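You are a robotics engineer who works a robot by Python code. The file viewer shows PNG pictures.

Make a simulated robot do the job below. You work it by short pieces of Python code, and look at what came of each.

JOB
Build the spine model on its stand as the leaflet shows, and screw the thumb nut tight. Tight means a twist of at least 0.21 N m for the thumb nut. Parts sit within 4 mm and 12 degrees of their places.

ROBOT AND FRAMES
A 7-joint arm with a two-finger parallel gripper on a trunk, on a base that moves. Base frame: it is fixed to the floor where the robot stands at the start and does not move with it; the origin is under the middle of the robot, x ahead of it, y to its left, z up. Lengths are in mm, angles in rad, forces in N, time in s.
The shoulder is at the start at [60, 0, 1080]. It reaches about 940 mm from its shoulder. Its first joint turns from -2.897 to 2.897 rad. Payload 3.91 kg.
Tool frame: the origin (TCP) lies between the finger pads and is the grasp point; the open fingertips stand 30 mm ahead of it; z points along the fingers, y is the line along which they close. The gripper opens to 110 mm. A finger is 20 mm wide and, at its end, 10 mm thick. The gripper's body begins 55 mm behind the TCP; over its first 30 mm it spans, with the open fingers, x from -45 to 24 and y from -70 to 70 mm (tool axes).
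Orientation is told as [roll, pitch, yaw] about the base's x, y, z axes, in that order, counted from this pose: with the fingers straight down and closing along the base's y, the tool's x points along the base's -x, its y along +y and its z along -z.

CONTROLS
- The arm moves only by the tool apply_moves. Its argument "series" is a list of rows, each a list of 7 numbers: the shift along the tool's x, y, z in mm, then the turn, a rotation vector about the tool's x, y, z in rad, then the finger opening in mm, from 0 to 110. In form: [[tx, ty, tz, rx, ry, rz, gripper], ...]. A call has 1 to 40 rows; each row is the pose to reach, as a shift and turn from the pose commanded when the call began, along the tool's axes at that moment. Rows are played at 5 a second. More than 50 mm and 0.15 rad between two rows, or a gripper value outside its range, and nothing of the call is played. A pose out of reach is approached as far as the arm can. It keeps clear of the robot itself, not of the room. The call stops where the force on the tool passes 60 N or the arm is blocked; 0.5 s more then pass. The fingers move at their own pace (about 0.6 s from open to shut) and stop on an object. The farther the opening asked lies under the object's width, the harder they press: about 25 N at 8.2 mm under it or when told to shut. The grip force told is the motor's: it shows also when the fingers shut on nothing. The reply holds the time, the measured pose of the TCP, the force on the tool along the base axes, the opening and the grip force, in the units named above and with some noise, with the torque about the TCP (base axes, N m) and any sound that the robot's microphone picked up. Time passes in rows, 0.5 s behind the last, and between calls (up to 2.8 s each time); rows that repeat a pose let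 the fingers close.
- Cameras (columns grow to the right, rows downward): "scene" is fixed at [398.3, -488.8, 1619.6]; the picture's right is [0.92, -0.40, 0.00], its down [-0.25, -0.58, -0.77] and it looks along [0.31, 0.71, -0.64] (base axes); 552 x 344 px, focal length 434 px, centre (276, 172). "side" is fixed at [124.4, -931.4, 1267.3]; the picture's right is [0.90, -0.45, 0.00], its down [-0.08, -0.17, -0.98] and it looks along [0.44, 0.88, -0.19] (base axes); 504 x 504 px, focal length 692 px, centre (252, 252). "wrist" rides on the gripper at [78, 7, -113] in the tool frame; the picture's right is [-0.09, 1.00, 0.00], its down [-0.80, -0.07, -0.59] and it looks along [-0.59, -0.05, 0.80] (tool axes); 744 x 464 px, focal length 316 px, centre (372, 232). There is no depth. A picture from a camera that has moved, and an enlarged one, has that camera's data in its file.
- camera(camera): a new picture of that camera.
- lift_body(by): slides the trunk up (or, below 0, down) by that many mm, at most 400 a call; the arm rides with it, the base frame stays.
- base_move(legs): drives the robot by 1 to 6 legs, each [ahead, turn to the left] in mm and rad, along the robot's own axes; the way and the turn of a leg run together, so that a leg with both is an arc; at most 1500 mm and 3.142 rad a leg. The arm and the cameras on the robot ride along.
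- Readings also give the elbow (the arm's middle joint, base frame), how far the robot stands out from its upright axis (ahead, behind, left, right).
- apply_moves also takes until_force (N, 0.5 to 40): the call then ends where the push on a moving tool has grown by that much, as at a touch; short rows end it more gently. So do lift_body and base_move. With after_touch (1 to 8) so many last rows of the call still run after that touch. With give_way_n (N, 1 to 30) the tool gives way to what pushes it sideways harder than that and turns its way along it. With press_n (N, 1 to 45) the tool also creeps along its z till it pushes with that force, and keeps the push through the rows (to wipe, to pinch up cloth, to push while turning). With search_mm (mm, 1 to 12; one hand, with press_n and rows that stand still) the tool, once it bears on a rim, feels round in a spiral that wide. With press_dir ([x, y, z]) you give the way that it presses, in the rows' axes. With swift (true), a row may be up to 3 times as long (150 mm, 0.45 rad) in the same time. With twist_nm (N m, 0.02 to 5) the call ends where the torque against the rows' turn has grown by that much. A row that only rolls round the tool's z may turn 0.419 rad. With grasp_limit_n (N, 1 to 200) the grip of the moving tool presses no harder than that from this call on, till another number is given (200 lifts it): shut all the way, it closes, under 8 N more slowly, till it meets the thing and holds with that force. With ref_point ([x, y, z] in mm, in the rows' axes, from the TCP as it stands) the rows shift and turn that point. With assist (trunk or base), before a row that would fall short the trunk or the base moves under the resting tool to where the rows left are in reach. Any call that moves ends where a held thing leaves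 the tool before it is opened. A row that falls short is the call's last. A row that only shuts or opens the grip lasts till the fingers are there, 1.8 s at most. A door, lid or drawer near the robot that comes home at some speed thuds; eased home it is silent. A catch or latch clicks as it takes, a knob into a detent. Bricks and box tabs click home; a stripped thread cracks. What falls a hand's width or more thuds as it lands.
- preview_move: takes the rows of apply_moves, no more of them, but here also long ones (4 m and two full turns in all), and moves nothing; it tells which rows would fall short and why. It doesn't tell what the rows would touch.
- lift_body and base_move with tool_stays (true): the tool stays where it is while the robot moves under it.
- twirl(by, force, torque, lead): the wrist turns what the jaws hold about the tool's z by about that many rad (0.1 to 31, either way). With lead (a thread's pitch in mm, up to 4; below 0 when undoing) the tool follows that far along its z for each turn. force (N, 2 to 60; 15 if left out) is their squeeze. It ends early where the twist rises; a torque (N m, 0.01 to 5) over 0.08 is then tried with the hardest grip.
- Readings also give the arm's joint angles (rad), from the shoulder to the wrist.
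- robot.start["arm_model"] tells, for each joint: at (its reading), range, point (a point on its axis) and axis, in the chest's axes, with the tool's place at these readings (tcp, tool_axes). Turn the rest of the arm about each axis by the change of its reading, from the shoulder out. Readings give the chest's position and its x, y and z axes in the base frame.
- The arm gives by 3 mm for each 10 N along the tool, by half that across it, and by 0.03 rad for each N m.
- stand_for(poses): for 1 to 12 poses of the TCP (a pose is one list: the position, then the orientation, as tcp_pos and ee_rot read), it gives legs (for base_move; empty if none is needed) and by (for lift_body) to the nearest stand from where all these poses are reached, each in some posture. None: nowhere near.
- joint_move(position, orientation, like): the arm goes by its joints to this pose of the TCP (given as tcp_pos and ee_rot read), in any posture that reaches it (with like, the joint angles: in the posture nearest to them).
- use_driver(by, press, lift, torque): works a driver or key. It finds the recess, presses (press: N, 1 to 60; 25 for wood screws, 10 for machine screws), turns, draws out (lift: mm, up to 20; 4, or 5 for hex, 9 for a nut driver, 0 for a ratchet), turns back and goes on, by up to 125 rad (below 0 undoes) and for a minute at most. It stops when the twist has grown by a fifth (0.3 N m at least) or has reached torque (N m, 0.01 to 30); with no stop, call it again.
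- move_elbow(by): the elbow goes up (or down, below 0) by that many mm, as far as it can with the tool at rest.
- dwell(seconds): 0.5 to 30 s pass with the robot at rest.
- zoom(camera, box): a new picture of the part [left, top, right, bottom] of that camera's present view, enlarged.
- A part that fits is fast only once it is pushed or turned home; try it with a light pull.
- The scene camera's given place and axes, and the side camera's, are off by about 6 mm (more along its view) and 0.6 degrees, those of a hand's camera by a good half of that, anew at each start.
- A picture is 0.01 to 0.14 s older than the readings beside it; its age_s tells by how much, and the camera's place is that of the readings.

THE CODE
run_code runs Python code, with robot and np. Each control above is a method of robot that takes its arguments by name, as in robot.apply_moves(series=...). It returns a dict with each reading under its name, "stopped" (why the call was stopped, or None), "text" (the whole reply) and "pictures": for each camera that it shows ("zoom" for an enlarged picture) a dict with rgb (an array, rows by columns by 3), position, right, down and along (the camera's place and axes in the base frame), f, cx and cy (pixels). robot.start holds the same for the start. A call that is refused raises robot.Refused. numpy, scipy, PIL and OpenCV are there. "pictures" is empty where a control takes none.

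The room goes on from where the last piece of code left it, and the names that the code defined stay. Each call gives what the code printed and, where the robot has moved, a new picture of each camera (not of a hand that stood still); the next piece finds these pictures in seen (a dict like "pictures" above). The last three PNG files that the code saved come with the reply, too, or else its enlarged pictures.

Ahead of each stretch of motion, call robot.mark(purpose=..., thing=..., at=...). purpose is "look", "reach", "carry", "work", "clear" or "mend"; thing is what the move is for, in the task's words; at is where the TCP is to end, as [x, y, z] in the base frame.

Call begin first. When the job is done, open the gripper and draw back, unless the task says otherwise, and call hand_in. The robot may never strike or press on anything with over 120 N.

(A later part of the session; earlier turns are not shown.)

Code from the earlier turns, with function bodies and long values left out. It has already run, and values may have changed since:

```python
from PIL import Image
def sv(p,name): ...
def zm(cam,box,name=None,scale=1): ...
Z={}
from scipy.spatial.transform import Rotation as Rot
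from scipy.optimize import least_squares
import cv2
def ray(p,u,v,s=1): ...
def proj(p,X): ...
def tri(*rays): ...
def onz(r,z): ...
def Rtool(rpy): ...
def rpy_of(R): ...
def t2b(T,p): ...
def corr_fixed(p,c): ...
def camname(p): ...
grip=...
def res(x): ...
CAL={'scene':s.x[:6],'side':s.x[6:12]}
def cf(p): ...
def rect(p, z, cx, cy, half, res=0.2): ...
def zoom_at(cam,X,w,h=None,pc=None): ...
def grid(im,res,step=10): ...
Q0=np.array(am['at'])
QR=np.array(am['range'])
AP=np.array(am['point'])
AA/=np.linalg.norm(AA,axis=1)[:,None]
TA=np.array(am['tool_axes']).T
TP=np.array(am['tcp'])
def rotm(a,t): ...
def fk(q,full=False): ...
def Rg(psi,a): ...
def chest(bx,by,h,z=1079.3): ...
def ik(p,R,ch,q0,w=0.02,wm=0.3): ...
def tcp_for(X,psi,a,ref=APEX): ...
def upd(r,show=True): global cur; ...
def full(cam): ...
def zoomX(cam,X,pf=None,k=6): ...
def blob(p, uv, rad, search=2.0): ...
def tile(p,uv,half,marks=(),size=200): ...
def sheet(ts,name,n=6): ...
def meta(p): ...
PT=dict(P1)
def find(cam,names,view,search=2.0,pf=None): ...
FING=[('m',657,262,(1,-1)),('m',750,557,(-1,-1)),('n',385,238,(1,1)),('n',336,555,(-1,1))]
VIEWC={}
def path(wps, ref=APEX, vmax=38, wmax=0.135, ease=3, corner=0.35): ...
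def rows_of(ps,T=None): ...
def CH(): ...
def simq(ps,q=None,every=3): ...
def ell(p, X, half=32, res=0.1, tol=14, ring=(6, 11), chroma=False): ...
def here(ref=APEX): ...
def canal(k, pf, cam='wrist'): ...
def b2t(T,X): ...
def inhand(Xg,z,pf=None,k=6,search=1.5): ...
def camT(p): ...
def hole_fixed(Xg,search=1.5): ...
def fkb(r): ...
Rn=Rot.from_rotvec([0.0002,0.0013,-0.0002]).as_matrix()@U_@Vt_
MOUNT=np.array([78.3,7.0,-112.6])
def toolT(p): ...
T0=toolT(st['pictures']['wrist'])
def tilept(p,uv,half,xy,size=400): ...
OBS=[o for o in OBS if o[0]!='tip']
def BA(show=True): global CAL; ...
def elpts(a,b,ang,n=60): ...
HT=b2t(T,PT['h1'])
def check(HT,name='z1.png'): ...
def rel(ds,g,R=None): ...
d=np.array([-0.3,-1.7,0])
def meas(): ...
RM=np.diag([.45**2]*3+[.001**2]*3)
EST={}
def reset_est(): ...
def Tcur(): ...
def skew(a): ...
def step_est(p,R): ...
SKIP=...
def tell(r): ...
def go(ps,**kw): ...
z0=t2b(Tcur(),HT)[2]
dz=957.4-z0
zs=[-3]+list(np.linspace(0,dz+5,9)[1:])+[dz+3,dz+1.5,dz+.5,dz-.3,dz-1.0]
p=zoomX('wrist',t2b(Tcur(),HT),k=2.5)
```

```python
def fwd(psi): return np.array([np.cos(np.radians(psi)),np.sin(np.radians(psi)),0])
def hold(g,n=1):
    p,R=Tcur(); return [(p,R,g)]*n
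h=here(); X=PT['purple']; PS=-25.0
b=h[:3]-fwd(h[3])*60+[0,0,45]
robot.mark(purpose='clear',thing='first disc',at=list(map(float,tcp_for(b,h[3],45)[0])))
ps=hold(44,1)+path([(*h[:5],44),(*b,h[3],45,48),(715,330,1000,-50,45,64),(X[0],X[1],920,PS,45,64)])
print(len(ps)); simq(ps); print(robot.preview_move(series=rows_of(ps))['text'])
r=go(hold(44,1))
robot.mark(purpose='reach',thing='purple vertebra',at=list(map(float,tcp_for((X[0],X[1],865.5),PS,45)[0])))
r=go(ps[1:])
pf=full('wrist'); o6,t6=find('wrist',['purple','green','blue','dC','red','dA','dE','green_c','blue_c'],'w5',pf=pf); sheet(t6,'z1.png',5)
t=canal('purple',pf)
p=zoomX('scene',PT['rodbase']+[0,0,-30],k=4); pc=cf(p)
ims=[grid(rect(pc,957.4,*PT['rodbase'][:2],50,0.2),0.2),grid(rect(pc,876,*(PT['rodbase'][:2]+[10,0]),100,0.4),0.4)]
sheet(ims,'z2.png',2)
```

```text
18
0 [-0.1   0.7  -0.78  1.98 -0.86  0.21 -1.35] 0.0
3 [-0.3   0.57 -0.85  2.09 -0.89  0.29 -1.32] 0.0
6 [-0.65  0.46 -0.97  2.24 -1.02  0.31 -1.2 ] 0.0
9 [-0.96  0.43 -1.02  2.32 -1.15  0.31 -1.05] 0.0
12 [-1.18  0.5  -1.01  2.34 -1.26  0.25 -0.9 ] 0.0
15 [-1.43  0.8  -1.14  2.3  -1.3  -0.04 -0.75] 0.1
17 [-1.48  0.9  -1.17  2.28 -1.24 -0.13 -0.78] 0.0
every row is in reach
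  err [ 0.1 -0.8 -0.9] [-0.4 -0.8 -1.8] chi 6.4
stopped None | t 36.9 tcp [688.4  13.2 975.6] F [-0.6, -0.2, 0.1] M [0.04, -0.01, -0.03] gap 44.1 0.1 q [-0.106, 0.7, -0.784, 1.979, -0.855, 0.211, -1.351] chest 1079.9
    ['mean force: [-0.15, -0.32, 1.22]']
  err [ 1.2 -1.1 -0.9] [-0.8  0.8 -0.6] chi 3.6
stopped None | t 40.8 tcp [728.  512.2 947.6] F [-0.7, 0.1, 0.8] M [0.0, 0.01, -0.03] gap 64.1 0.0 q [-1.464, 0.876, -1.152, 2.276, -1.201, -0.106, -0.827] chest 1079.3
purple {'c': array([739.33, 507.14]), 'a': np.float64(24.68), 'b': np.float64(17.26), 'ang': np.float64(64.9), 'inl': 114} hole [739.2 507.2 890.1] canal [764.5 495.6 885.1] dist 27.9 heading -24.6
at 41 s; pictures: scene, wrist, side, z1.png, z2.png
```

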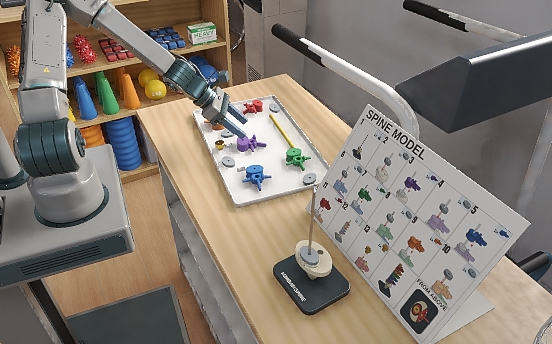

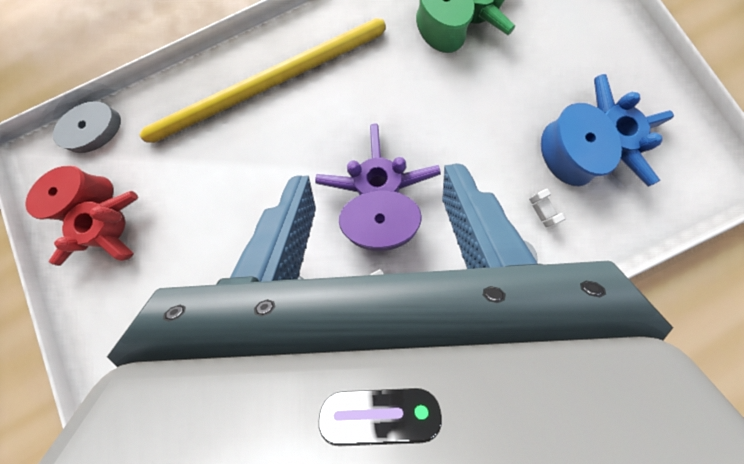

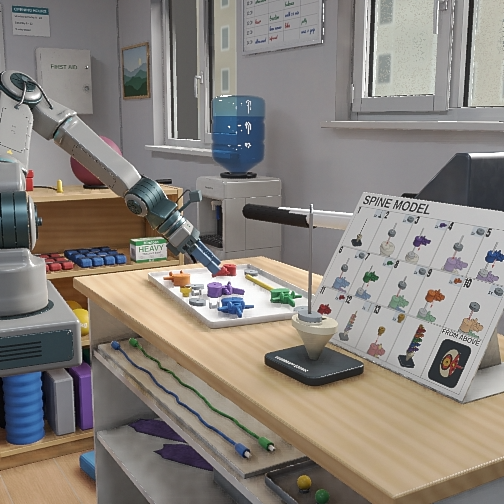

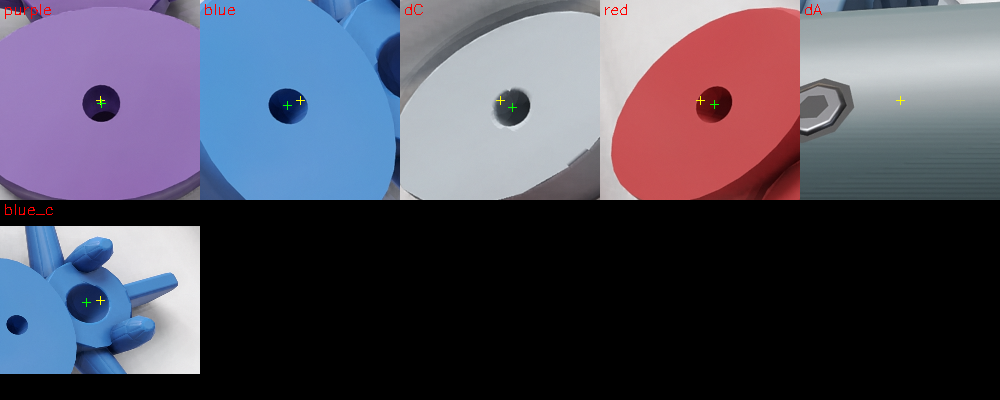

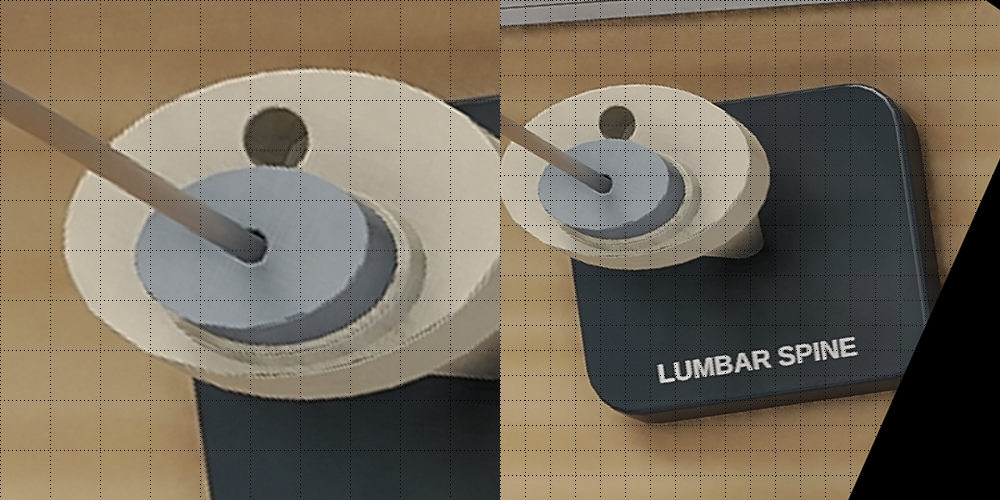

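```python
VS=np.array([.7,.7,.7,.0012,.0012,.0012])
def BA(show=True):
    global CAL
    cnt={}
    for o in OBS: cnt[o[0]]=cnt.get(o[0],0)+1
    OB=[o for o in OBS if cnt[o[0]]>1]
    ks=sorted({o[0] for o in OB}); vs=sorted({o[1] for o in OB if o[1] not in('scene','side')})
    groups={}
    for o in OB: groups.setdefault(o[1],[]).append(o)
    G=[(v,os_[0][2],np.array([ks.index(o[0]) for o in os_]),np.array([[o[2]['f'],o[2]['cx'],o[2]['cy']] for o in os_]),np.array([o[3] for o in os_]),np.array([o[4] for o in os_])) for v,os_ in groups.items()]
    def un(x): return {'scene':x[:6],'side':x[6:12],'wrist':x[12:18]},x[18:21],x[21:21+6*len(vs)].reshape(-1,6),x[21+6*len(vs):].reshape(-1,3)
    def res(x,det=False):
        C,fg,V,X=un(x); r=[]; d={}
        for n,c in C.items():
            f=0.55 if n=='wrist' else 1
            r+=[c[:3]/np.array([4,4,8])/f,c[3:]/0.007/f]
        r+=[(fg-[9.7,55.8,29.8])/[0.4,1,0.6],(V/VS).ravel()]
        for v,p,idx,K,uv,sg in G:
            q=corr_fixed(p,C[v] if v in C else C['wrist']+V[vs.index(v)])
            D=X[idx]-q['position']; z=D@q['along']
            e=np.stack([K[:,1]+K[:,0]*(D@q['right'])/z,K[:,2]+K[:,0]*(D@q['down'])/z],1)-uv
            r.append((e/sg[:,None]).ravel()); d[v]={ks[i]:tuple(e_.round(1)) for i,e_ in zip(idx,e)}
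        for z,u,v,p in grip: r.append((proj(corr_fixed(Z[z],C[camname(Z[z])]),t2b(T0,p))*2-[u,v])/10)
        e=[(proj(corr_fixed(Z[z],C['wrist']),t2b(T0,fg*[s[0],s[1],1]))*1.5-[u,v]) for z,u,v,s in FING]; d['fing']=np.round(e); r.append(np.ravel(e)/8)
        r.append((X[ks.index('tip')]-X[ks.index('rodbase')])[:2]/0.3)
        for grp in (['dA','dB','dC','dD','dE'],['purple','blue','green','orange','red']):
            zz=X[[ks.index(k) for k in grp],2]; r.append((zz-zz.mean())/0.15)
        return d if det else np.concatenate(r)
    x0=np.concatenate([CAL['scene'],CAL['side'],CAL['wrist'],[9.7,55.8,29.8]]+[VIEWC.get(v,np.zeros(6)) for v in vs]+[PT[k] for k in ks])
    s=least_squares(res,x0,x_scale='jac',loss='soft_l1',f_scale=2)
    C,fg,V,X=un(s.x); CAL=C
    for v,c in zip(vs,V): VIEWC[v]=c
    sd=un(np.sqrt(np.diag(np.linalg.inv(s.jac.T@s.jac))))
    for k,x in zip(ks,X): PT[k]=x
    print('cost',round(s.cost,1),'n',len(s.fun)-len(s.x),'finger',fg.round(2))
    if show:
        for n in C: print(n,C[n][:3].round(2),(C[n][3:]*1000).round(1),'sd',sd[0][n][:3].round(2),(sd[0][n][3:]*1000).round(1))
        for v,c in zip(vs,V): print(v,c[:3].round(2),(c[3:]*1000).round(1))
        for k,x,e in zip(ks,X,sd[3]): print(k,x.round(2),e.round(1))
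        d=res(s.x,True)
        for v in d: print(v,d[v] if v=='fing' else {k:(float(a),float(b)) for k,(a,b) in d[v].items() if max(abs(a),abs(b))>1.0})
OBS+=[(a,b,c,d,1.2) for a,b,c,d,e in o6 if a in('purple','blue','dC','red')]
BA()
print('cam',toolT(pf)[0].round(1),'fk',fkb(cur)[0].round(1),'reading',cur['tcp_pos'],'est',Tcur()[0].round(1))
def visT(v,pf):
    # tool pose with the view's own correction from the fit
    q=corr_fixed(pf,CAL['wrist']+VIEWC[v]); q0=cf(pf); T=toolT(pf)
    Rq=np.stack([q['right'],q['down'],q['along']],1); R0q=np.stack([q0['right'],q0['down'],q0['along']],1); dR=Rq@R0q.T
    return q['position']+dR@(T[0]-q0['position']),dR@T[1]
print('vis',visT('w5',pf)[0].round(1))
```

```text
cost 18.5 n 94 finger [ 9.68 56.01 29.81]
scene [-2.44 -5.78 -1.44] [ 2.4 12.2  3.9] sd [1.14 1.07 1.87] [1.  1.  1.5]
side [-0.03 -0.49 -6.4 ] [-1.9 -2.4 -2.1] sd [1.59 1.13 2.31] [0.9 1.1 1.1]
wrist [-3.53  0.85  2.1 ] [ 1.   5.9 -2.6] sd [0.33 0.5  0.97] [1.7 1.3 1.3]
w1 [ 0.25 -0.08 -0.21] [0.3 0.5 0.1]
w2 [ 0.47 -0.34  1.02] [-0.1 -0.1 -0.8]
w3 [-0.15  0.34  0.4 ] [0.  0.5 0.3]
w4 [0.2  0.28 0.02] [-0.1  0.1  0. ]
w5 [-0.04 -0.23 -1.54] [ 0.1 -0.1  0.3]
blue [721.27 369.46 889.49] [0.5 0.6 0.9]
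dA [721.18 585.56 872.56] [0.6 0.4 0.9]
dB [804.42 597.69 872.59] [0.6 0.5 0.9]
dC [912.53 665.29 872.57] [0.8 0.5 0.9]
dD [674.21 451.19 872.56] [0.5 0.4 0.9]
dE [849.69 292.16 872.55] [0.7 0.8 0.9]
green [851.25 394.2  889.63] [0.6 0.5 0.9]
green_c [851.74 366.18 884.67] [0.6 0.5 0.9]
h1 [ 683.4    27.17 1158.5 ] [0.6 0.7 0.7]
nut [674.64 524.96 886.93] [0.5 0.4 1. ]
orange [707.19 635.09 889.58] [0.6 0.5 0.9]
purple [739.71 507.19 889.55] [0.5 0.4 0.9]
red [860.91 687.79 889.58] [0.7 0.5 0.9]
rodbase [689.31  -1.97 947.82] [0.7 0.8 0.9]
sacr_hole [717.81   1.87 943.67] [0.7 0.9 0.9]
tip [ 689.36   -1.94 1136.85] [0.7 0.8 0.7]
scene {'sacr_hole': (1.3, 0.1)}
side {}
w1 {}
w2 {}
w3 {}
w4 {}
w5 {}
fing [[-2.  1.]
 [-1.  1.]
 [-2. -0.]
 [-2. -1.]]
cam [728.3 512.3 945.7] fk [728.6 511.3 948.1] reading [727.7, 512.3, 949.1] est [728.  512.2 947.6]
vis [728.3 512.2 947.3]
at 41 s; pictures: none, as the robot has not moved
```

```python
FLOOR=863.55; TIP=PT['tip'].copy(); PSI0=7.8
h=here(); h[5]=64; X=PT['purple']; PS=-24.7
ps=path([h,(X[0],X[1],900,PS,45,64),(X[0],X[1],FLOOR+1.3,PS,45,64)],vmax=20)
r=go(ps,until_force=4)
if not r['stopped']:
    r=go(hold(0),grasp_limit_n=15)
    pf=full('wrist'); X,t,p=inhand(PT['purple'],PT['purple'][2],pf); print(X,here())
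    p=zoomX('wrist',PT['purple']+fwd(PS)*15,pf,k=2.5); sv(p,'z1.png')
    p=zoomX('side',PT['purple'],k=8); sv(p,'z2.png')
```

```text
err [ 1.3 -0.1  0.3] [-0.3  1.  -5.8] chi 20.1
stopped None | t 43.5 tcp [727.6 513.1 893.3] F [-0.4, -0.5, -1.5] M [-0.02, 0.01, 0.02] gap 64.1 0.1 q [-1.48, 1.136, -1.162, 2.269, -0.995, -0.288, -0.848] chest 1079.3
  err [-0.3 -0.6 -0.4] [-0.8  0.3  4.7] chi 14.2
stopped None | t 44.2 tcp [727.5 512.8 893.1] F [0.7, 0.2, -0.7] M [0.01, 0.0, 0.01] gap 49.9 9.5 q [-1.484, 1.145, -1.171, 2.274, -0.988, -0.302, -0.857] chest 1079.3
    ['mean force: [-0.09, -0.04, 0.21]']
[739.62430417 507.12679148 889.54698786] [740.28666867 506.87523596 864.83302261 -24.75999488  44.98090025  49.9       ]
at 44 s; pictures: scene, wrist, side, z1.png, z2.png
```

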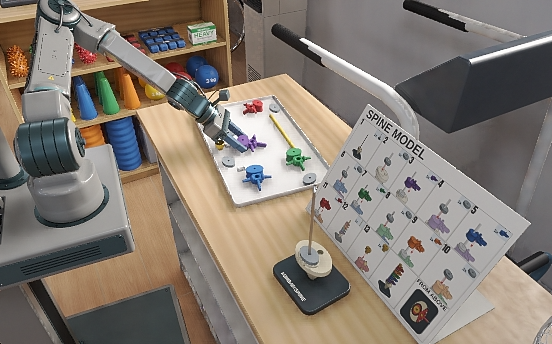

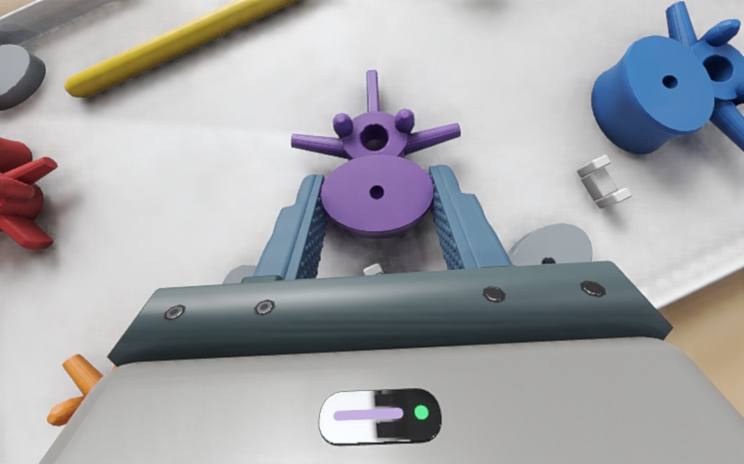

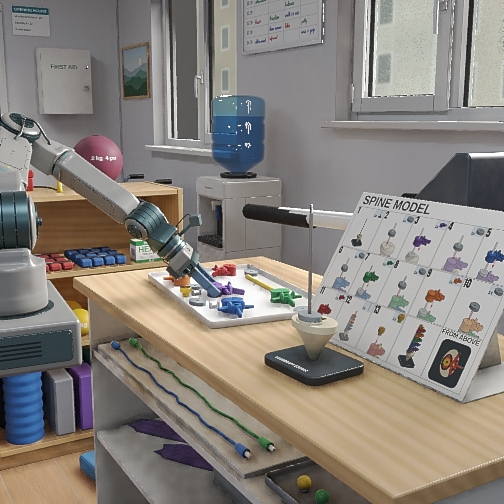

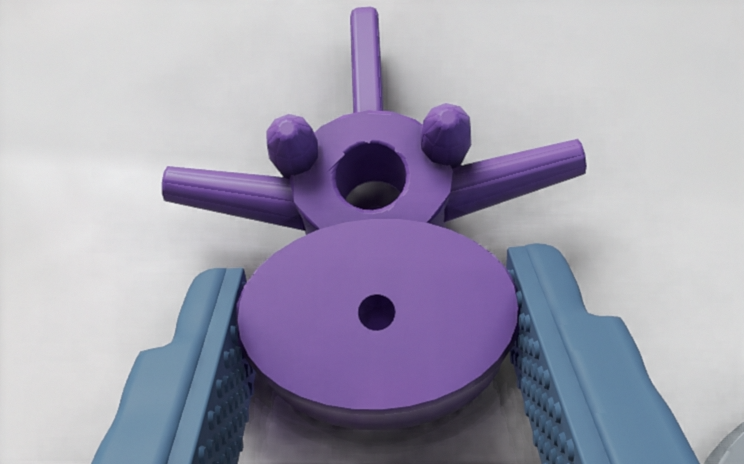

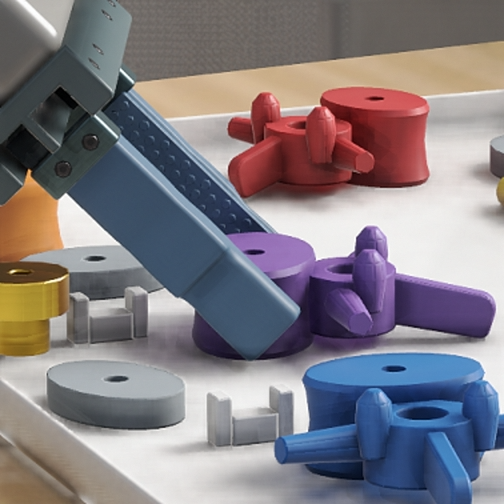

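```python
def wset(p,T=None):
    T=T or Tcur(); q=dict(p); q['position']=t2b(T,MOUNT); q['right'],q['down'],q['along']=(T[1]@Rn).T; return q
def wzoom(X,k=6):
    pf=wset(full('wrist')); return wset(zoomX('wrist',X,pf,k))
def circ(p,X,r,span=1.6,res=0.04):
    half=r+span+2.5
    for it in range(2):
        im=rect(cf(p),X[2],X[0],X[1],half,res); n=im.shape[0]
        lab=cv2.cvtColor(cv2.GaussianBlur(im,(0,0),2),cv2.COLOR_RGB2LAB).astype(np.float32); pts=[]
        rr=np.arange(r-span,r+span,res)
        for th in np.radians(np.arange(0,360,4)):
            d=np.array([np.cos(th),np.sin(th)])
            prof=cv2.remap(lab,(n/2-.5-rr*d[1]/res)[None].astype(np.float32),(n/2-.5-rr*d[0]/res)[None].astype(np.float32),cv2.INTER_LINEAR)[0]
            g=np.linalg.norm(np.gradient(prof,axis=0),axis=1)
            pk=[j for j in range(2,len(g)-2) if g[j]>=g[j-1] and g[j]>=g[j+1] and g[j]>0.45*g.max()]
            if pk: pts.append(rr[pk[-1]]*d)
        pts=np.array(pts)
        s=least_squares(lambda v:np.append(np.linalg.norm(pts-v[:2],axis=1)-v[2],(v[2]-r)*1.0),[0,0,r],loss='cauchy',f_scale=0.08)
        c=s.x; Xn=np.array([X[0]+c[0],X[1]+c[1],X[2]])
        if it==0: X=Xn
    im=im.copy(); cv2.circle(im,(int(n/2-c[1]/res),int(n/2-c[0]/res)),int(c[2]/res),(255,255,0),1)
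    return Xn,c[2],int((np.abs(s.fun)<.12).sum()),cv2.resize(im,(300,300))
def vert_in_hand(Xg,psi):
    H,r1,n1,i1=circ(wzoom(Xg),Xg,3.4,span=2.2); Xc=H+28*fwd(psi)-[0,0,5]
    C,r2,n2,i2=circ(wzoom(Xc),Xc,6.8,span=2.2); hd=np.degrees(np.arctan2(*(C-H)[1::-1]))
    print('hole',H.round(2),round(r1,2),n1,'canal',C.round(2),round(r2,2),n2,'dist',np.linalg.norm((C-H)[:2]).round(2),'heading',hd.round(2),'less hand',(hd-here()[3]).round(2))
    return H,C,hd,[i1,i2]
H,C,hd,ts=vert_in_hand(PT['purple'],PS); sheet(ts,'z1.png',2)
HT=b2t(Tcur(),H); CT=b2t(Tcur(),C); DPSI=hd-here()[3]; print(HT,CT)
h=here(HT); h[5]=0
e=TIP+[0,0,26+6]
ps=path([h,(h[0],h[1],990,h[3],45,0),(700,230,1190,-5,45,0),(e[0],e[1]+40,e[2]+10,PSI0-DPSI,45,0),(*e,PSI0-DPSI,45,0)],ref=HT)
print(len(ps)); q=simq(ps,every=2); print(robot.preview_move(series=rows_of(ps))['text'])
ps2=path([(*e,PSI0-DPSI,45,0),(e[0],e[1],983,PSI0-DPSI,45,0)],ref=HT); simq(ps2,q)
print(robot.preview_move(series=rows_of(ps+ps2))['text'])
```

```text
hole [740.04 506.87 889.55] 3.36 91 canal [765.46 494.67 884.55] 6.82 58 dist 28.2 heading -25.65 less hand -0.89
[ 7.31128687  0.12280883 12.36069171] [23.72259136  0.55540835 35.83023255]
20
0 [-1.48  1.09 -1.18  2.28 -1.03 -0.27 -0.85] 0.0
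2 [-1.49  0.86 -1.22  2.31 -1.2  -0.15 -0.88] 0.0
4 [-1.53  0.7  -1.42  2.37 -1.32 -0.2  -1.02] 0.0
6 [-1.58  0.55 -1.65  2.4  -1.51 -0.26 -1.11] 0.0
8 [-1.59  0.47 -1.89  2.38 -1.69 -0.41 -1.21] 0.0
10 [-1.49  0.38 -2.02  2.31 -1.82 -0.57 -1.34] 0.0
12 [-1.32  0.24 -2.02  2.19 -1.98 -0.69 -1.43] 0.0
14 [-1.25 -0.05 -1.96  2.02 -2.31 -0.68 -1.35] 0.1
16 [-1.4  -0.3  -2.12  1.84 -2.58 -0.72 -1.3 ] 0.0
18 [-1.48 -0.43 -2.23  1.7  -2.68 -0.79 -1.31] 0.0
19 [-1.5  -0.45 -2.25  1.67 -2.69 -0.8  -1.31] 0.0
every row is in reach
0 [-1.5  -0.46 -2.26  1.69 -2.68 -0.78 -1.33] 0.0
3 [-1.53 -0.58 -2.3   1.81 -2.65 -0.6  -1.48] 0.0
6 [-1.57 -0.72 -2.34  1.87 -2.6  -0.45 -1.64] 0.0
7 [-1.58 -0.73 -2.35  1.87 -2.58 -0.43 -1.67] 0.0
every row is in reach
at 44 s; pictures: scene, wrist, side, z1.png
```

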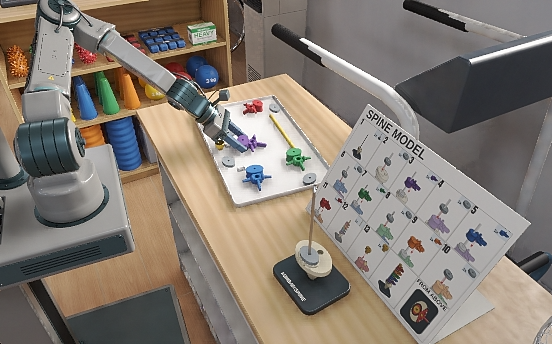

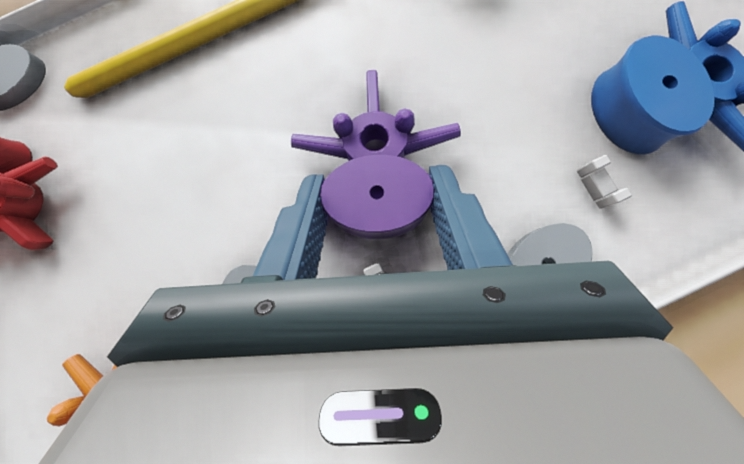

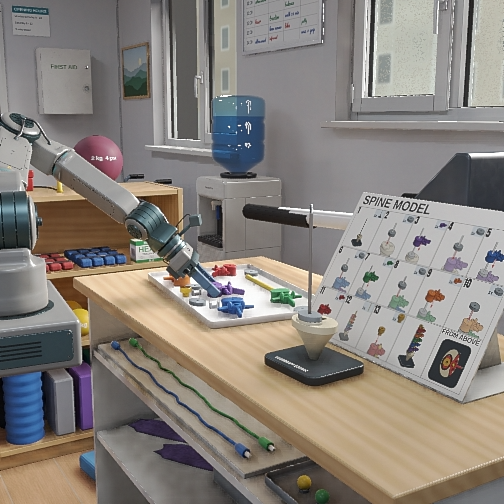

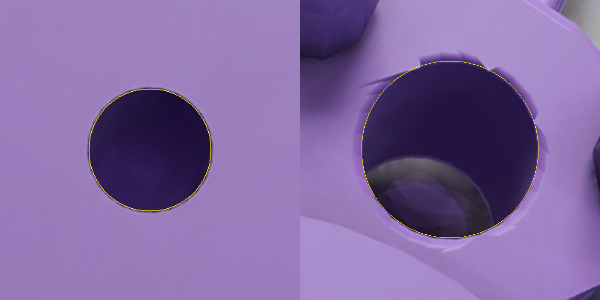

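```python
def jpath(q0,q1,ref,n=11):
    c,Rc=CH()
    for s in np.linspace(0,1,n):
        p,R,pts,_=fk(q0+(q1-q0)*s,True); print(round(s,1),(c+Rc@(p+R@ref)).round(0),'tilt',np.degrees(np.arccos(-(Rc@R)[2,2])).round(0),'elbow',(c+Rc@pts[3]).round(0),'wrist',(c+Rc@pts[5]).round(0))
pl=path([h,(h[0],h[1],985,h[3],45,0)],ref=HT); ql=simq(pl)
e=TIP+[0,0,26+22]
p1,R1=tcp_for(e,PSI0-DPSI,45,HT)
for q3 in(-0.8,-0.4,0):
    q1,er=ik(p1,R1,CH(),np.array([0.8+q3*.7,0.35,q3,1.7,-2.0,-1.0,-1.8]),w=.3); print(q1.round(2),er)
    simq(path([(*e,PSI0-DPSI,45,0),(e[0],e[1],983,PSI0-DPSI,45,0)],ref=HT),q1,every=20)
q1,er=ik(p1,R1,CH(),np.array([0.5,0.35,-.4,1.7,-2.0,-1.0,-1.8]),w=.3)
jpath(ql,q1,HT)
```

```text
0 [-1.48  1.1  -1.18  2.28 -1.02 -0.27 -0.85] 0.0
3 [-1.42  0.67 -1.07  2.27 -1.19  0.07 -0.95] 0.0
4 [-1.4   0.61 -1.04  2.27 -1.19  0.13 -0.99] 0.0
[ 0.37  0.41 -0.8   1.64 -1.99 -1.23 -1.72] 0.018883803707282362
0 [ 0.38  0.42 -0.8   1.66 -1.98 -1.21 -1.75] 0.0
7 [ 0.49  0.68 -0.65  1.87 -1.64 -1.08 -2.21] 0.0
[ 0.59  0.35 -0.5   1.64 -2.11 -1.13 -1.66] 0.015886316468878822
0 [ 0.59  0.36 -0.5   1.66 -2.09 -1.11 -1.69] 0.0
7 [ 0.68  0.61 -0.39  1.87 -1.75 -0.94 -2.19] 0.0
[ 0.85  0.32 -0.16  1.64 -2.22 -1.05 -1.6 ] 0.02233455080156496
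0 [ 0.85  0.33 -0.16  1.66 -2.2  -1.03 -1.63] 0.0
7 [ 0.91  0.58 -0.09  1.87 -1.87 -0.8  -2.15] 0.0
0.0 [740. 507. 985.] tilt 45.0 elbow [ 347.  614. 1379.] wrist [ 596.  574. 1134.]
0.1 [779. 480. 988.] tilt 42.0 elbow [ 386.  588. 1384.] wrist [ 636.  530. 1144.]
0.2 [813. 445. 996.] tilt 41.0 elbow [ 418.  556. 1390.] wrist [ 670.  478. 1156.]
0.3 [ 840.  401. 1010.] tilt 40.0 elbow [ 442.  520. 1394.] wrist [ 694.  418. 1171.]
0.4 [ 857.  349. 1028.] tilt 41.0 elbow [ 458.  480. 1399.] wrist [ 709.  353. 1188.]
0.5 [ 862.  291. 1051.] tilt 42.0 elbow [ 465.  440. 1404.] wrist [ 711.  284. 1207.]
0.6 [ 855.  230. 1076.] tilt 44.0 elbow [ 463.  400. 1409.] wrist [ 701.  214. 1228.]
0.7 [ 834.  166. 1103.] tilt 45.0 elbow [ 453.  364. 1413.] wrist [ 677.  145. 1252.]
0.8 [ 799.  105. 1130.] tilt 46.0 elbow [ 437.  331. 1417.] wrist [ 641.   80. 1277.]
0.9 [ 751.   48. 1158.] tilt 46.0 elbow [ 416.  304. 1421.] wrist [ 592.   23. 1304.]
1.0 [ 689.   -2. 1185.] tilt 45.0 elbow [ 390.  283. 1425.] wrist [ 532.  -26. 1333.]
at 44 s; pictures: none, as the robot has not moved
```

```python
MID=QR.mean(1); HALF=(QR[:,1]-QR[:,0])/2
KK=[skew(a) for a in AA]; KK2=[k@k for k in KK]; I3=np.eye(3)
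def fkJ(q):
    R=I3; t=np.zeros(3); pts=np.empty((7,3)); axs=np.empty((7,3)); d=q-Q0; s=np.sin(d); c=1-np.cos(d)
    for i in range(7):
        pts[i]=R@AP[i]+t; axs[i]=R@AA[i]; Ri=I3+s[i]*KK[i]+c[i]*KK2[i]; t=R@(AP[i]-Ri@AP[i])+t; R=R@Ri
    p=R@TP+t
    return p,R@TA,np.vstack([np.cross(axs,p-pts).T,axs.T*300]),pts
def rv(R): return 0.5*np.array([R[2,1]-R[1,2],R[0,2]-R[2,0],R[1,0]-R[0,1]])
def dsim(ps,q=None,sub=2):
    q=np.array(cur['joint angles'],float) if q is None else q.copy(); c,Rc=CH(); Qs=[]
    for p,R,g in ps:
        pc=Rc.T@(p-c); Rt=Rc.T@R
        for it in range(sub+1):
            pp,RR,J,_=fkJ(q); e=np.concatenate([pc-pp,300*rv(Rt@RR.T)])
            if it==0: e*=0.5
            q=q+J.T@np.linalg.solve(J@J.T+4*np.eye(6),e)
        Qs.append(q)
    return np.array(Qs)
def fastpath(wps,ref,n=24):
    W=np.array(wps,float)
    for k in range(2):
        if len(W)<3: break
        N=[W[0]]; c=0.35 if k==0 else .25
        for i in range(len(W)-1):
            if i>0: N.append(W[i]+(W[i+1]-W[i])*c)
            if i<len(W)-2: N.append(W[i+1]+(W[i]-W[i+1])*c)
        N.append(W[-1]); W=np.array(N)
    dW=np.diff(W,axis=0); ds=np.maximum(np.linalg.norm(dW[:,:3],axis=1)/38,np.linalg.norm(dW[:,3:5],axis=1)/7.7)+1e-6
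    S=np.concatenate([[0],np.cumsum(ds)]); s=np.linspace(0,S[-1],n+1)[1:]
    D=np.stack([np.interp(s,S,W[:,j]) for j in range(6)],1)
    return [(*tcp_for(d[:3],d[3],d[4],ref),d[5]) for d in D],D,S[-1]
def qcost(Qs):
    m=(HALF-np.abs(Qs-MID)).min(0)
    return (np.maximum(0,0.45-m)**2).sum()*60+(np.maximum(0,np.abs(np.diff(Qs,axis=0))-0.25)**2).sum()*40
def search(w0,w1,guess,lo,hi,ref,extra=None,n=260,q=None,wq=2.0,seed=0):
    rng=np.random.default_rng(seed); lo=np.array(lo,float); hi=np.array(hi,float)
    def cost(x):
        ps,D,L=fastpath(list(w0)+[(*x,w1[0][5])]+list(w1),ref); Qs=dsim(ps,q)
        c=L*0.15+qcost(Qs)+wq*Qs[-1][2]**2
        if extra: c+=qcost(dsim(extra,Qs[-1]))
        return c,Qs
    x=np.array(guess,float); best,Qb=cost(x); sg=0.3
    for i in range(n):
        y=np.clip(x+(hi-lo)*sg*rng.normal(size=5)*(rng.random(5)<.6),lo,hi); c,Qs=cost(y)
        if c<best: x,best,Qb=y,c,Qs
        sg=max(0.03,sg*0.99)
    print('via',x.round(0),'cost',round(best,2),'end q',Qb[-1].round(2),'least margin',(HALF-np.abs(Qb-MID)).min(0).round(2))
    return (*x,w1[0][5])
e=TIP+[0,0,26+6]; PP=PSI0-DPSI
w0=[h,(h[0],h[1],980,h[3],45,0)]; w1=[(e[0],e[1]+45,e[2]+18,PP,45,0),(*e,PP,45,0)]
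ex=fastpath([(*e,PP,45,0),(e[0],e[1],983,PP,45,0)],HT,6)[0]
print(dsim(ps)[-1].round(2))
import time; t0=time.time()
via=search(w0,w1,(720,230,1150,-5,45),(640,120,1050,-70,15),(780,420,1220,40,65),HT,ex); print(time.time()-t0)
```

```text
[-1.5  -0.45 -2.25  1.67 -2.69 -0.8  -1.31]
via [ 780.  223. 1089.  -10.   15.] cost 6.48 end q [ 0.24  0.5  -1.01  1.67 -1.87 -1.31 -1.8 ] least margin [1.38 1.02 1.19 0.27 0.62 0.7  1.21]
5.165057182312012
at 44 s; pictures: none, as the robot has not moved
```

```python
L0=np.array([787,201,862.]); LU=np.array([33,-407,0.]); LV=np.array([148,10,262.])
HAND=np.array([[x,y,z] for x in(-10,10) for y in(-45,-15,15,45) for z in(30,0,-30,-50)]+[[x,y,z] for x in(-45,-10,26) for y in(-60,-30,0,30,60) for z in(-55,-85,-110)]+[[x,y,z] for x in(75,105) for y in(-8,22) for z in(-112,-144)]+[[40*np.cos(t),40*np.sin(t),z] for t in np.arange(0,6.2,.8) for z in(-140,-200,-240)],float)
def clear(ps,part=None,top=None):
    top=top or TIP[2]; pts=HAND if part is None else np.vstack([HAND,part]); out=[]; prev=None
    for p,R,g in ps:
        X=p+pts@R.T; Xs=[X] if prev is None else [X,(X+prev)/2]; prev=X; X=np.vstack(Xs)
        dr=np.hypot(np.linalg.norm(X[:,:2]-TIP[:2],axis=1),np.maximum(X[:,2]-top,0)).min()
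        D=X-L0; u=np.clip(D@LU/(LU@LU),0,1); v=np.clip(D@LV/(LV@LV),0,1); dl=np.linalg.norm(D-u[:,None]*LU-v[:,None]*LV,axis=1).min()
        out.append((dr,dl,X[:,2].min()))
    out=np.array(out); print('rod',out[:,0].round(0)); print('leaflet min',out[:,1].min().round(0),'lowest',out[:,2].round(0))
def vert_pts(H,hd):
    f=fwd(hd); l=fwd(hd+90)
    return b2t(Tcur(),np.array([H+a*f+b*l-[0,0,c] for a,b,c in[(0,0,26),(-18,0,26),(18,0,26),(0,26,26),(0,-26,26),(0,13,26),(0,-13,26),(28,0,23),(42,0,23),(68,0,26),(68,0,8),(35,43,14),(35,-43,14),(30,25,16),(30,-25,16)]]))
VP=vert_pts(H,hd)
ps=path(w0+[(770,223,1110,-10,20,0)]+w1,ref=HT); print(len(ps),dsim(ps)[-1].round(2)); clear(ps,VP)
pv=robot.preview_move(series=rows_of(ps))['text']; print(pv)
if pv.startswith('every'):
    robot.mark(purpose='carry',thing='purple vertebra',at=list(map(float,tcp_for((TIP[0],TIP[1],982.9),PP,45,HT)[0])))
    r=go(ps)
    H,C,hd,ts=vert_in_hand(t2b(Tcur(),HT),PSI0); print(b2t(Tcur(),H),b2t(Tcur(),C))
def check(HT,name='z1.png',extra=()):
    T=Tcur(); Xg=t2b(T,HT); print('hole by estimate',Xg.round(2),'to tip',(TIP-Xg).round(2))
    ts=[]
    for cam in('scene','side','wrist'):
        p=wzoom(Xg-[0,0,4]) if cam=='wrist' else zoomX(cam,Xg-[0,0,10]); pc=cf(p); uv=proj(pc,Xg); rad=3.5*p['f']/((Xg-pc['position'])@pc['along'])
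        uc=proj(pc,Xg-[0,0,0 if cam=='wrist' else 12])
        ts.append(tile(p,uc,rad*(5 if cam=='wrist' else 8),[(uv,(255,255,0)),(proj(pc,[TIP[0],TIP[1],Xg[2]]),(255,0,0)),(proj(pc,TIP),(0,255,255))]+[(proj(pc,x),(0,255,0)) for x in extra],450))
    sheet(ts,name,3)
check(HT,extra=[t2b(Tcur(),CT)])
```

```text
20 [ 0.24  0.5  -1.01  1.67 -1.88 -1.3  -1.8 ]
rod [459. 458. 443. 419. 392. 361. 329. 296. 263. 230. 199. 166. 135. 108.  80.  51.  23.  15.  11.   6.]
leaflet min 81.0 lowest [ 876.  887.  914.  940.  960.  978.  993. 1007. 1019. 1033. 1047. 1061. 1076. 1091. 1107. 1123. 1137. 1147. 1147. 1143.]
every row is in reach
  err [-0.9 -0.  -0.4] [-0.5  0.5  1.6] chi 1.8
stopped None | t 48.7 tcp [ 674.9   -3.9 1172.1] F [-0.3, 0.0, -0.7] M [0.0, 0.04, 0.02] gap 49.3 14.8 q [0.239, 0.503, -1.019, 1.67, -1.869, -1.309, -1.801] chest 1079.8
hole [ 688.7    -1.93 1168.54] 3.35 91 canal [ 716.86    1.84 1163.54] 7.1 43 dist 28.41 heading 7.64 less hand -1.12
[ 7.33487585  0.11930305 12.3842598 ] [23.89263972  0.6725634  35.99666709]
hole by estimate [ 688.67   -1.94 1168.54] to tip [  0.69   0.01 -31.69]
at 49 s; pictures: scene, wrist, side, z1.png
```

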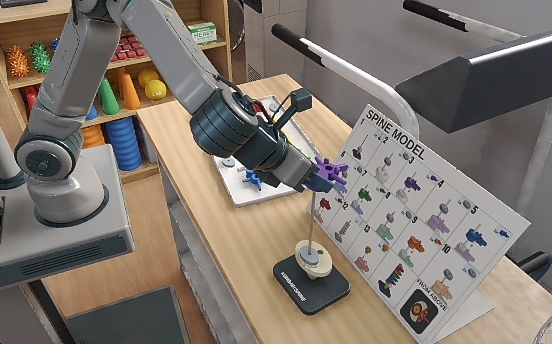

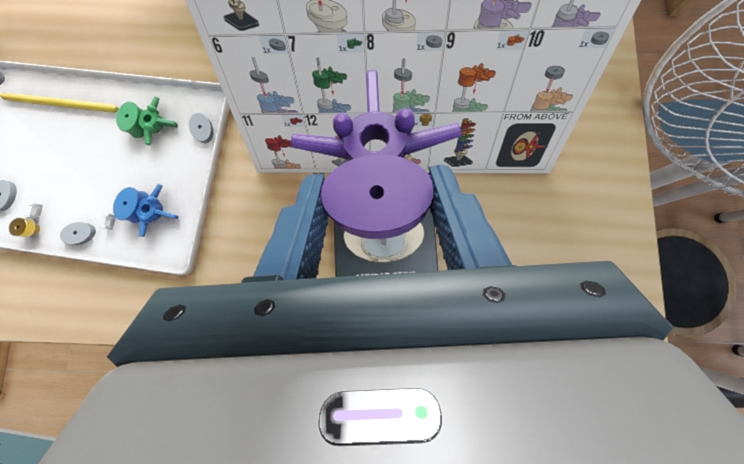

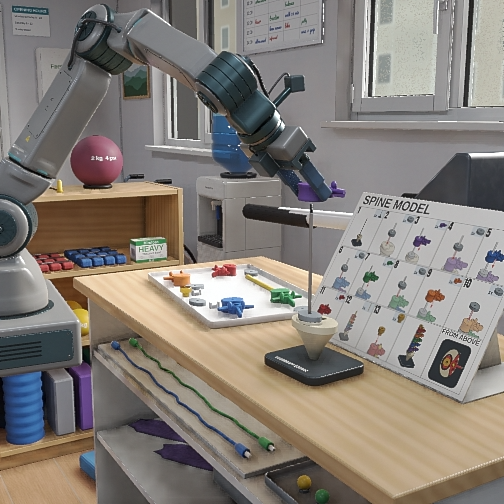

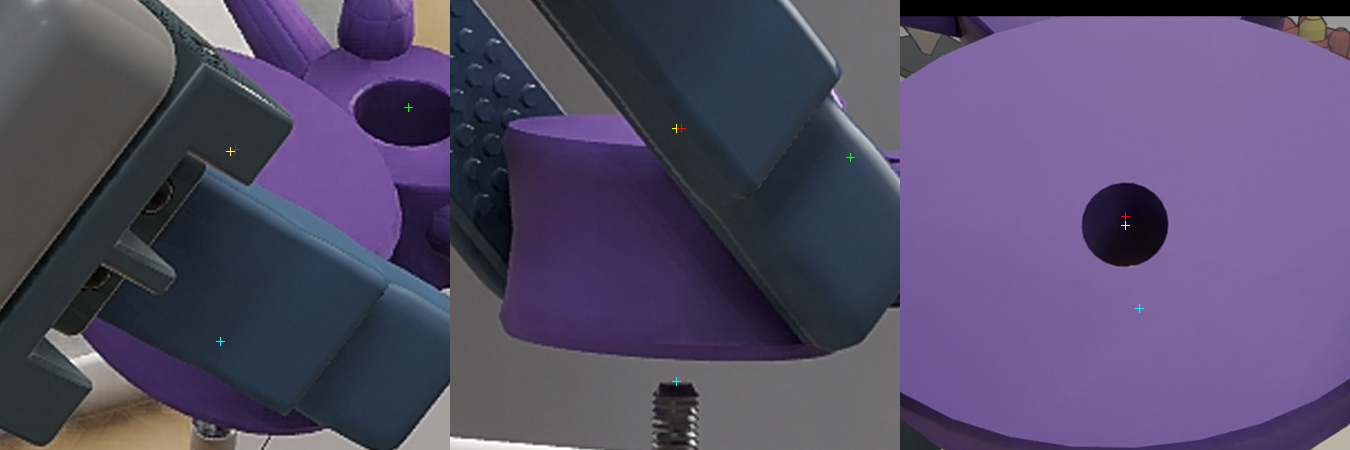

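```python
def overlay(cam,Xc,curves,k=12,sc_=2,pts=()):
    p=wzoom(Xc,k) if cam=='wrist' else zoomX(cam,Xc,k=k); pc=cf(p)
    im=cv2.resize(np.asarray(p['rgb']).astype(np.uint8),None,fx=sc_,fy=sc_,interpolation=cv2.INTER_CUBIC)
    for X,col in curves:
        for q in proj(pc,X)*sc_: cv2.circle(im,(int(q[0]),int(q[1])),1,col,-1)
    print(cam,'px per mm',round(sc_*p['f']/((Xc-pc['position'])@pc['along']),1))
    return im
H=t2b(Tcur(),HT); C=t2b(Tcur(),CT)
e,im=ell(wzoom(H,3),H,tol=9); print(e)
Y=(255,255,0);G=(0,255,0);Rr=(255,0,0)
a_,b_=e['a'],e['b']
cv=[(H+elpts(a_,b_,PSI0+90,120),Y),(H+elpts(a_,b_,PSI0+90,120)-[0,0,26],G),(C+elpts(6.8,6.8,0,40),Y),(TIP+elpts(2,2,0,20),Rr)]
Image.fromarray(overlay('side',H-[0,0,16],cv)).save('z1.png')
Image.fromarray(overlay('scene',H+[8,0,-10],cv,k=8)).save('z2.png')
Xc,rr,n,im=circ(zoomX('scene',C),C,6.8); print('canal by scene',Xc-C,rr,n)
Image.fromarray(overlay('wrist',H+[0,0,-100],[(np.array([TIP+[0,0,-z] for z in range(100,182,4)]),Rr),(np.array([TIP[0],TIP[1],956.8])+elpts(23.3,16,PSI0+90,90),Y)],k=6,sc_=1.5)).save('z3.png')
```

```text
{'c': array([688.84,  -1.95]), 'a': np.float64(24.73), 'b': np.float64(17.47), 'ang': np.float64(-82.1), 'inl': 82}
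side px per mm 15.2
scene px per mm 9.5
canal by scene [-0.49099508 -0.52484245  0.        ] 7.036642294245305 43
wrist px per mm 11.9
at 49 s; pictures: z1.png, z2.png, z3.png
```

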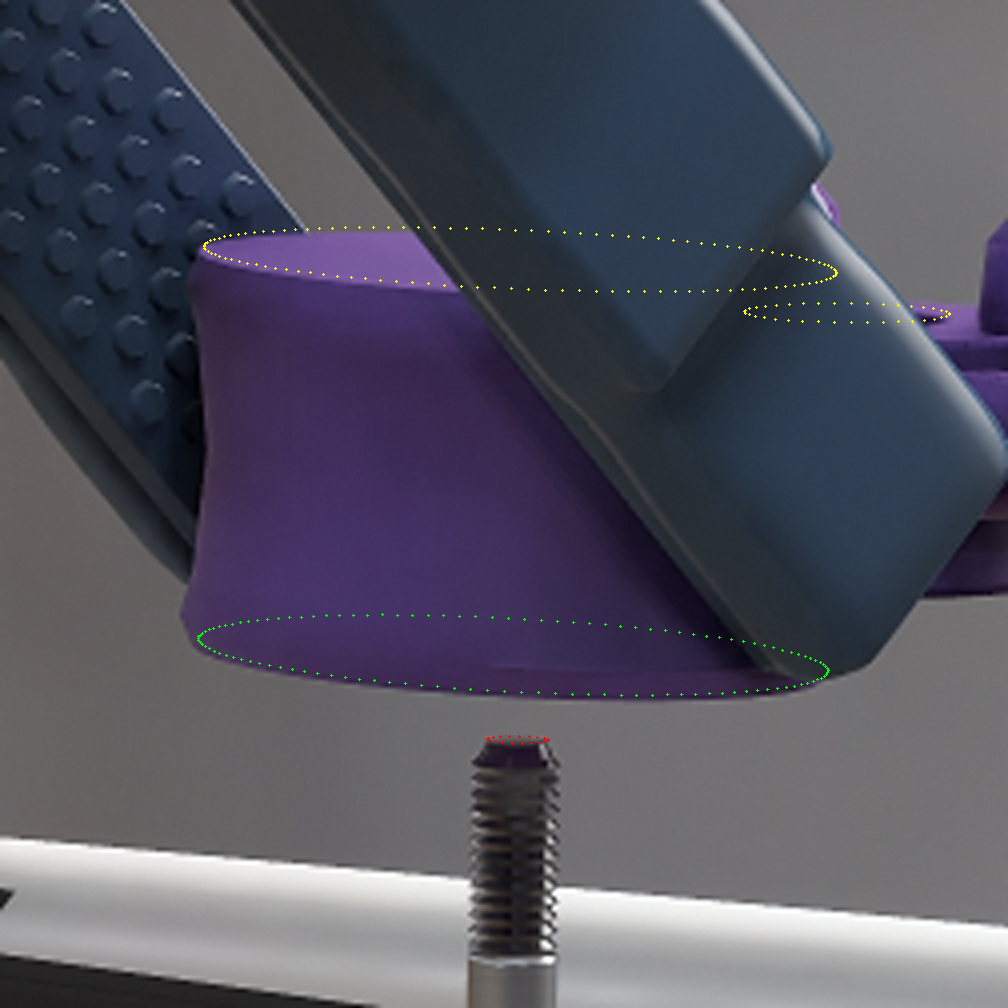

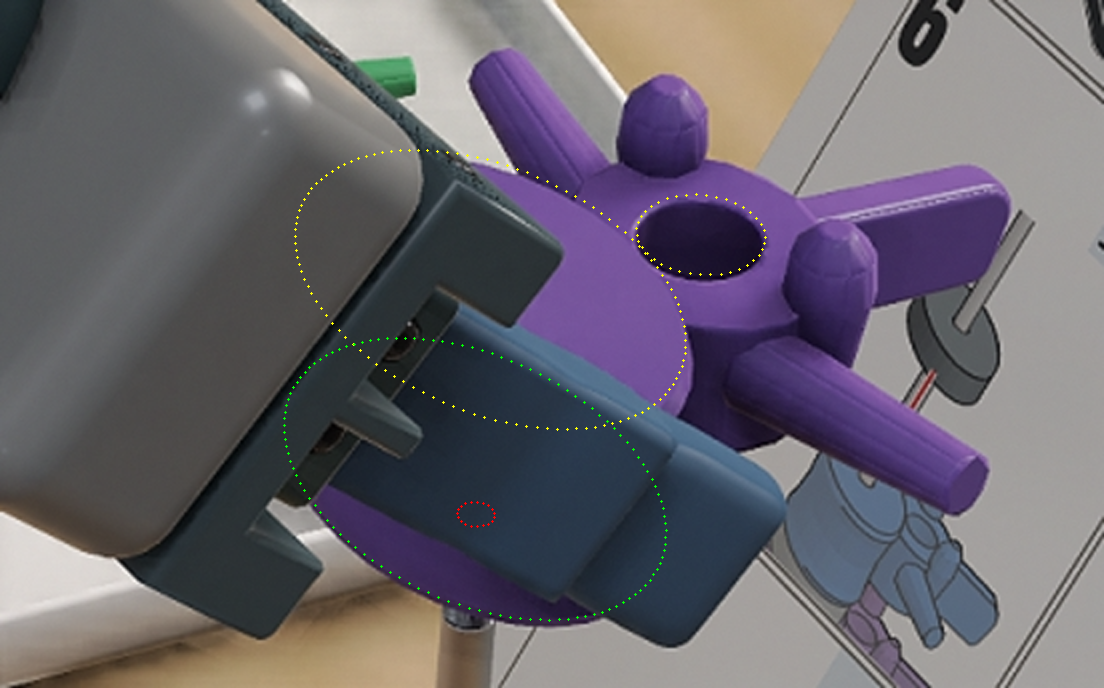

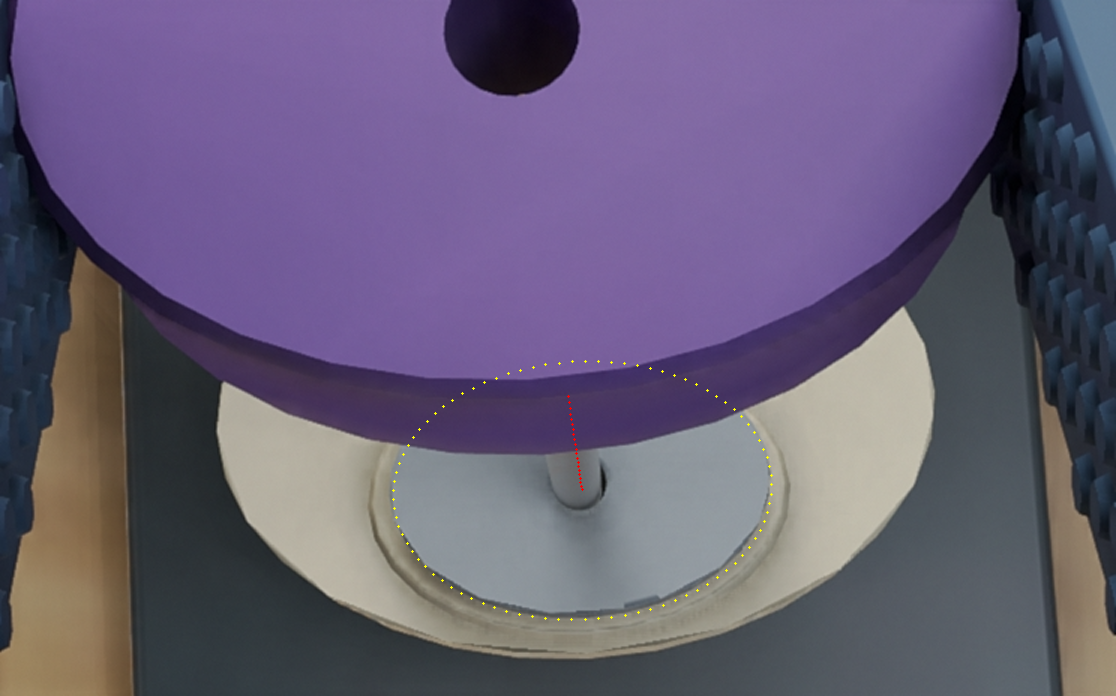

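```python
def lower(HT,d,ztop,gap,g=0,force=5,dpsi=0):
    p0,R0_=Tcur(); H=t2b(Tcur(),HT); dz=ztop-H[2]
    zs=[-0.5*min(gap,3),-gap+0.5,-gap-2,-gap-5]
    n=max(1,int(np.ceil((zs[-1]-(dz+5))/18))); zs+=list(np.linspace(zs[-1],dz+5,n+1)[1:])+[dz+2.5,dz+1,dz,dz-.7]
    R=Rot.from_euler('z',dpsi,degrees=True).as_matrix()@R0_
    ps=[(H+[d[0],d[1],z]-R@HT,R,g) for z in zs]
    r=go(ps,until_force=force); print('hole top now',t2b(Tcur(),HT).round(2),'wanted z',ztop); return r
ZS=947.8
r=lower(HT,(0.85,0.35),ZS+35,5.5)
H=t2b(Tcur(),HT)
p=zoomX('side',H-[0,0,15],k=8); sv(p,'z1.png')
p=wzoom(H+[15,0,0],k=3); sv(p,'z2.png')
```

```text
off the last row [ 0.8  0.1 45.1]
stopped stopped in row 13: the force on the tool changed by as much as was asked; the commanded pose now lies on the row's line, as far along as the tool got | t 55.6 tcp [ 676.6   -3.5 1030.8] F [3.2, -0.7, 0.2] M [-0.02, -0.04, -0.02] gap 49.3 14.5 q [0.319, 0.688, -0.897, 1.848, -1.634, -1.22, -2.126] chest 1079.7
    ["stopped in row 13: the force on the tool changed by as much as was asked; the commanded pose now lies on the row's line, as far along as the tool got"]
hole top now [ 690.34   -1.51 1027.22] wanted z 982.8
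at 56 s; pictures: scene, wrist, side, z1.png, z2.png
```

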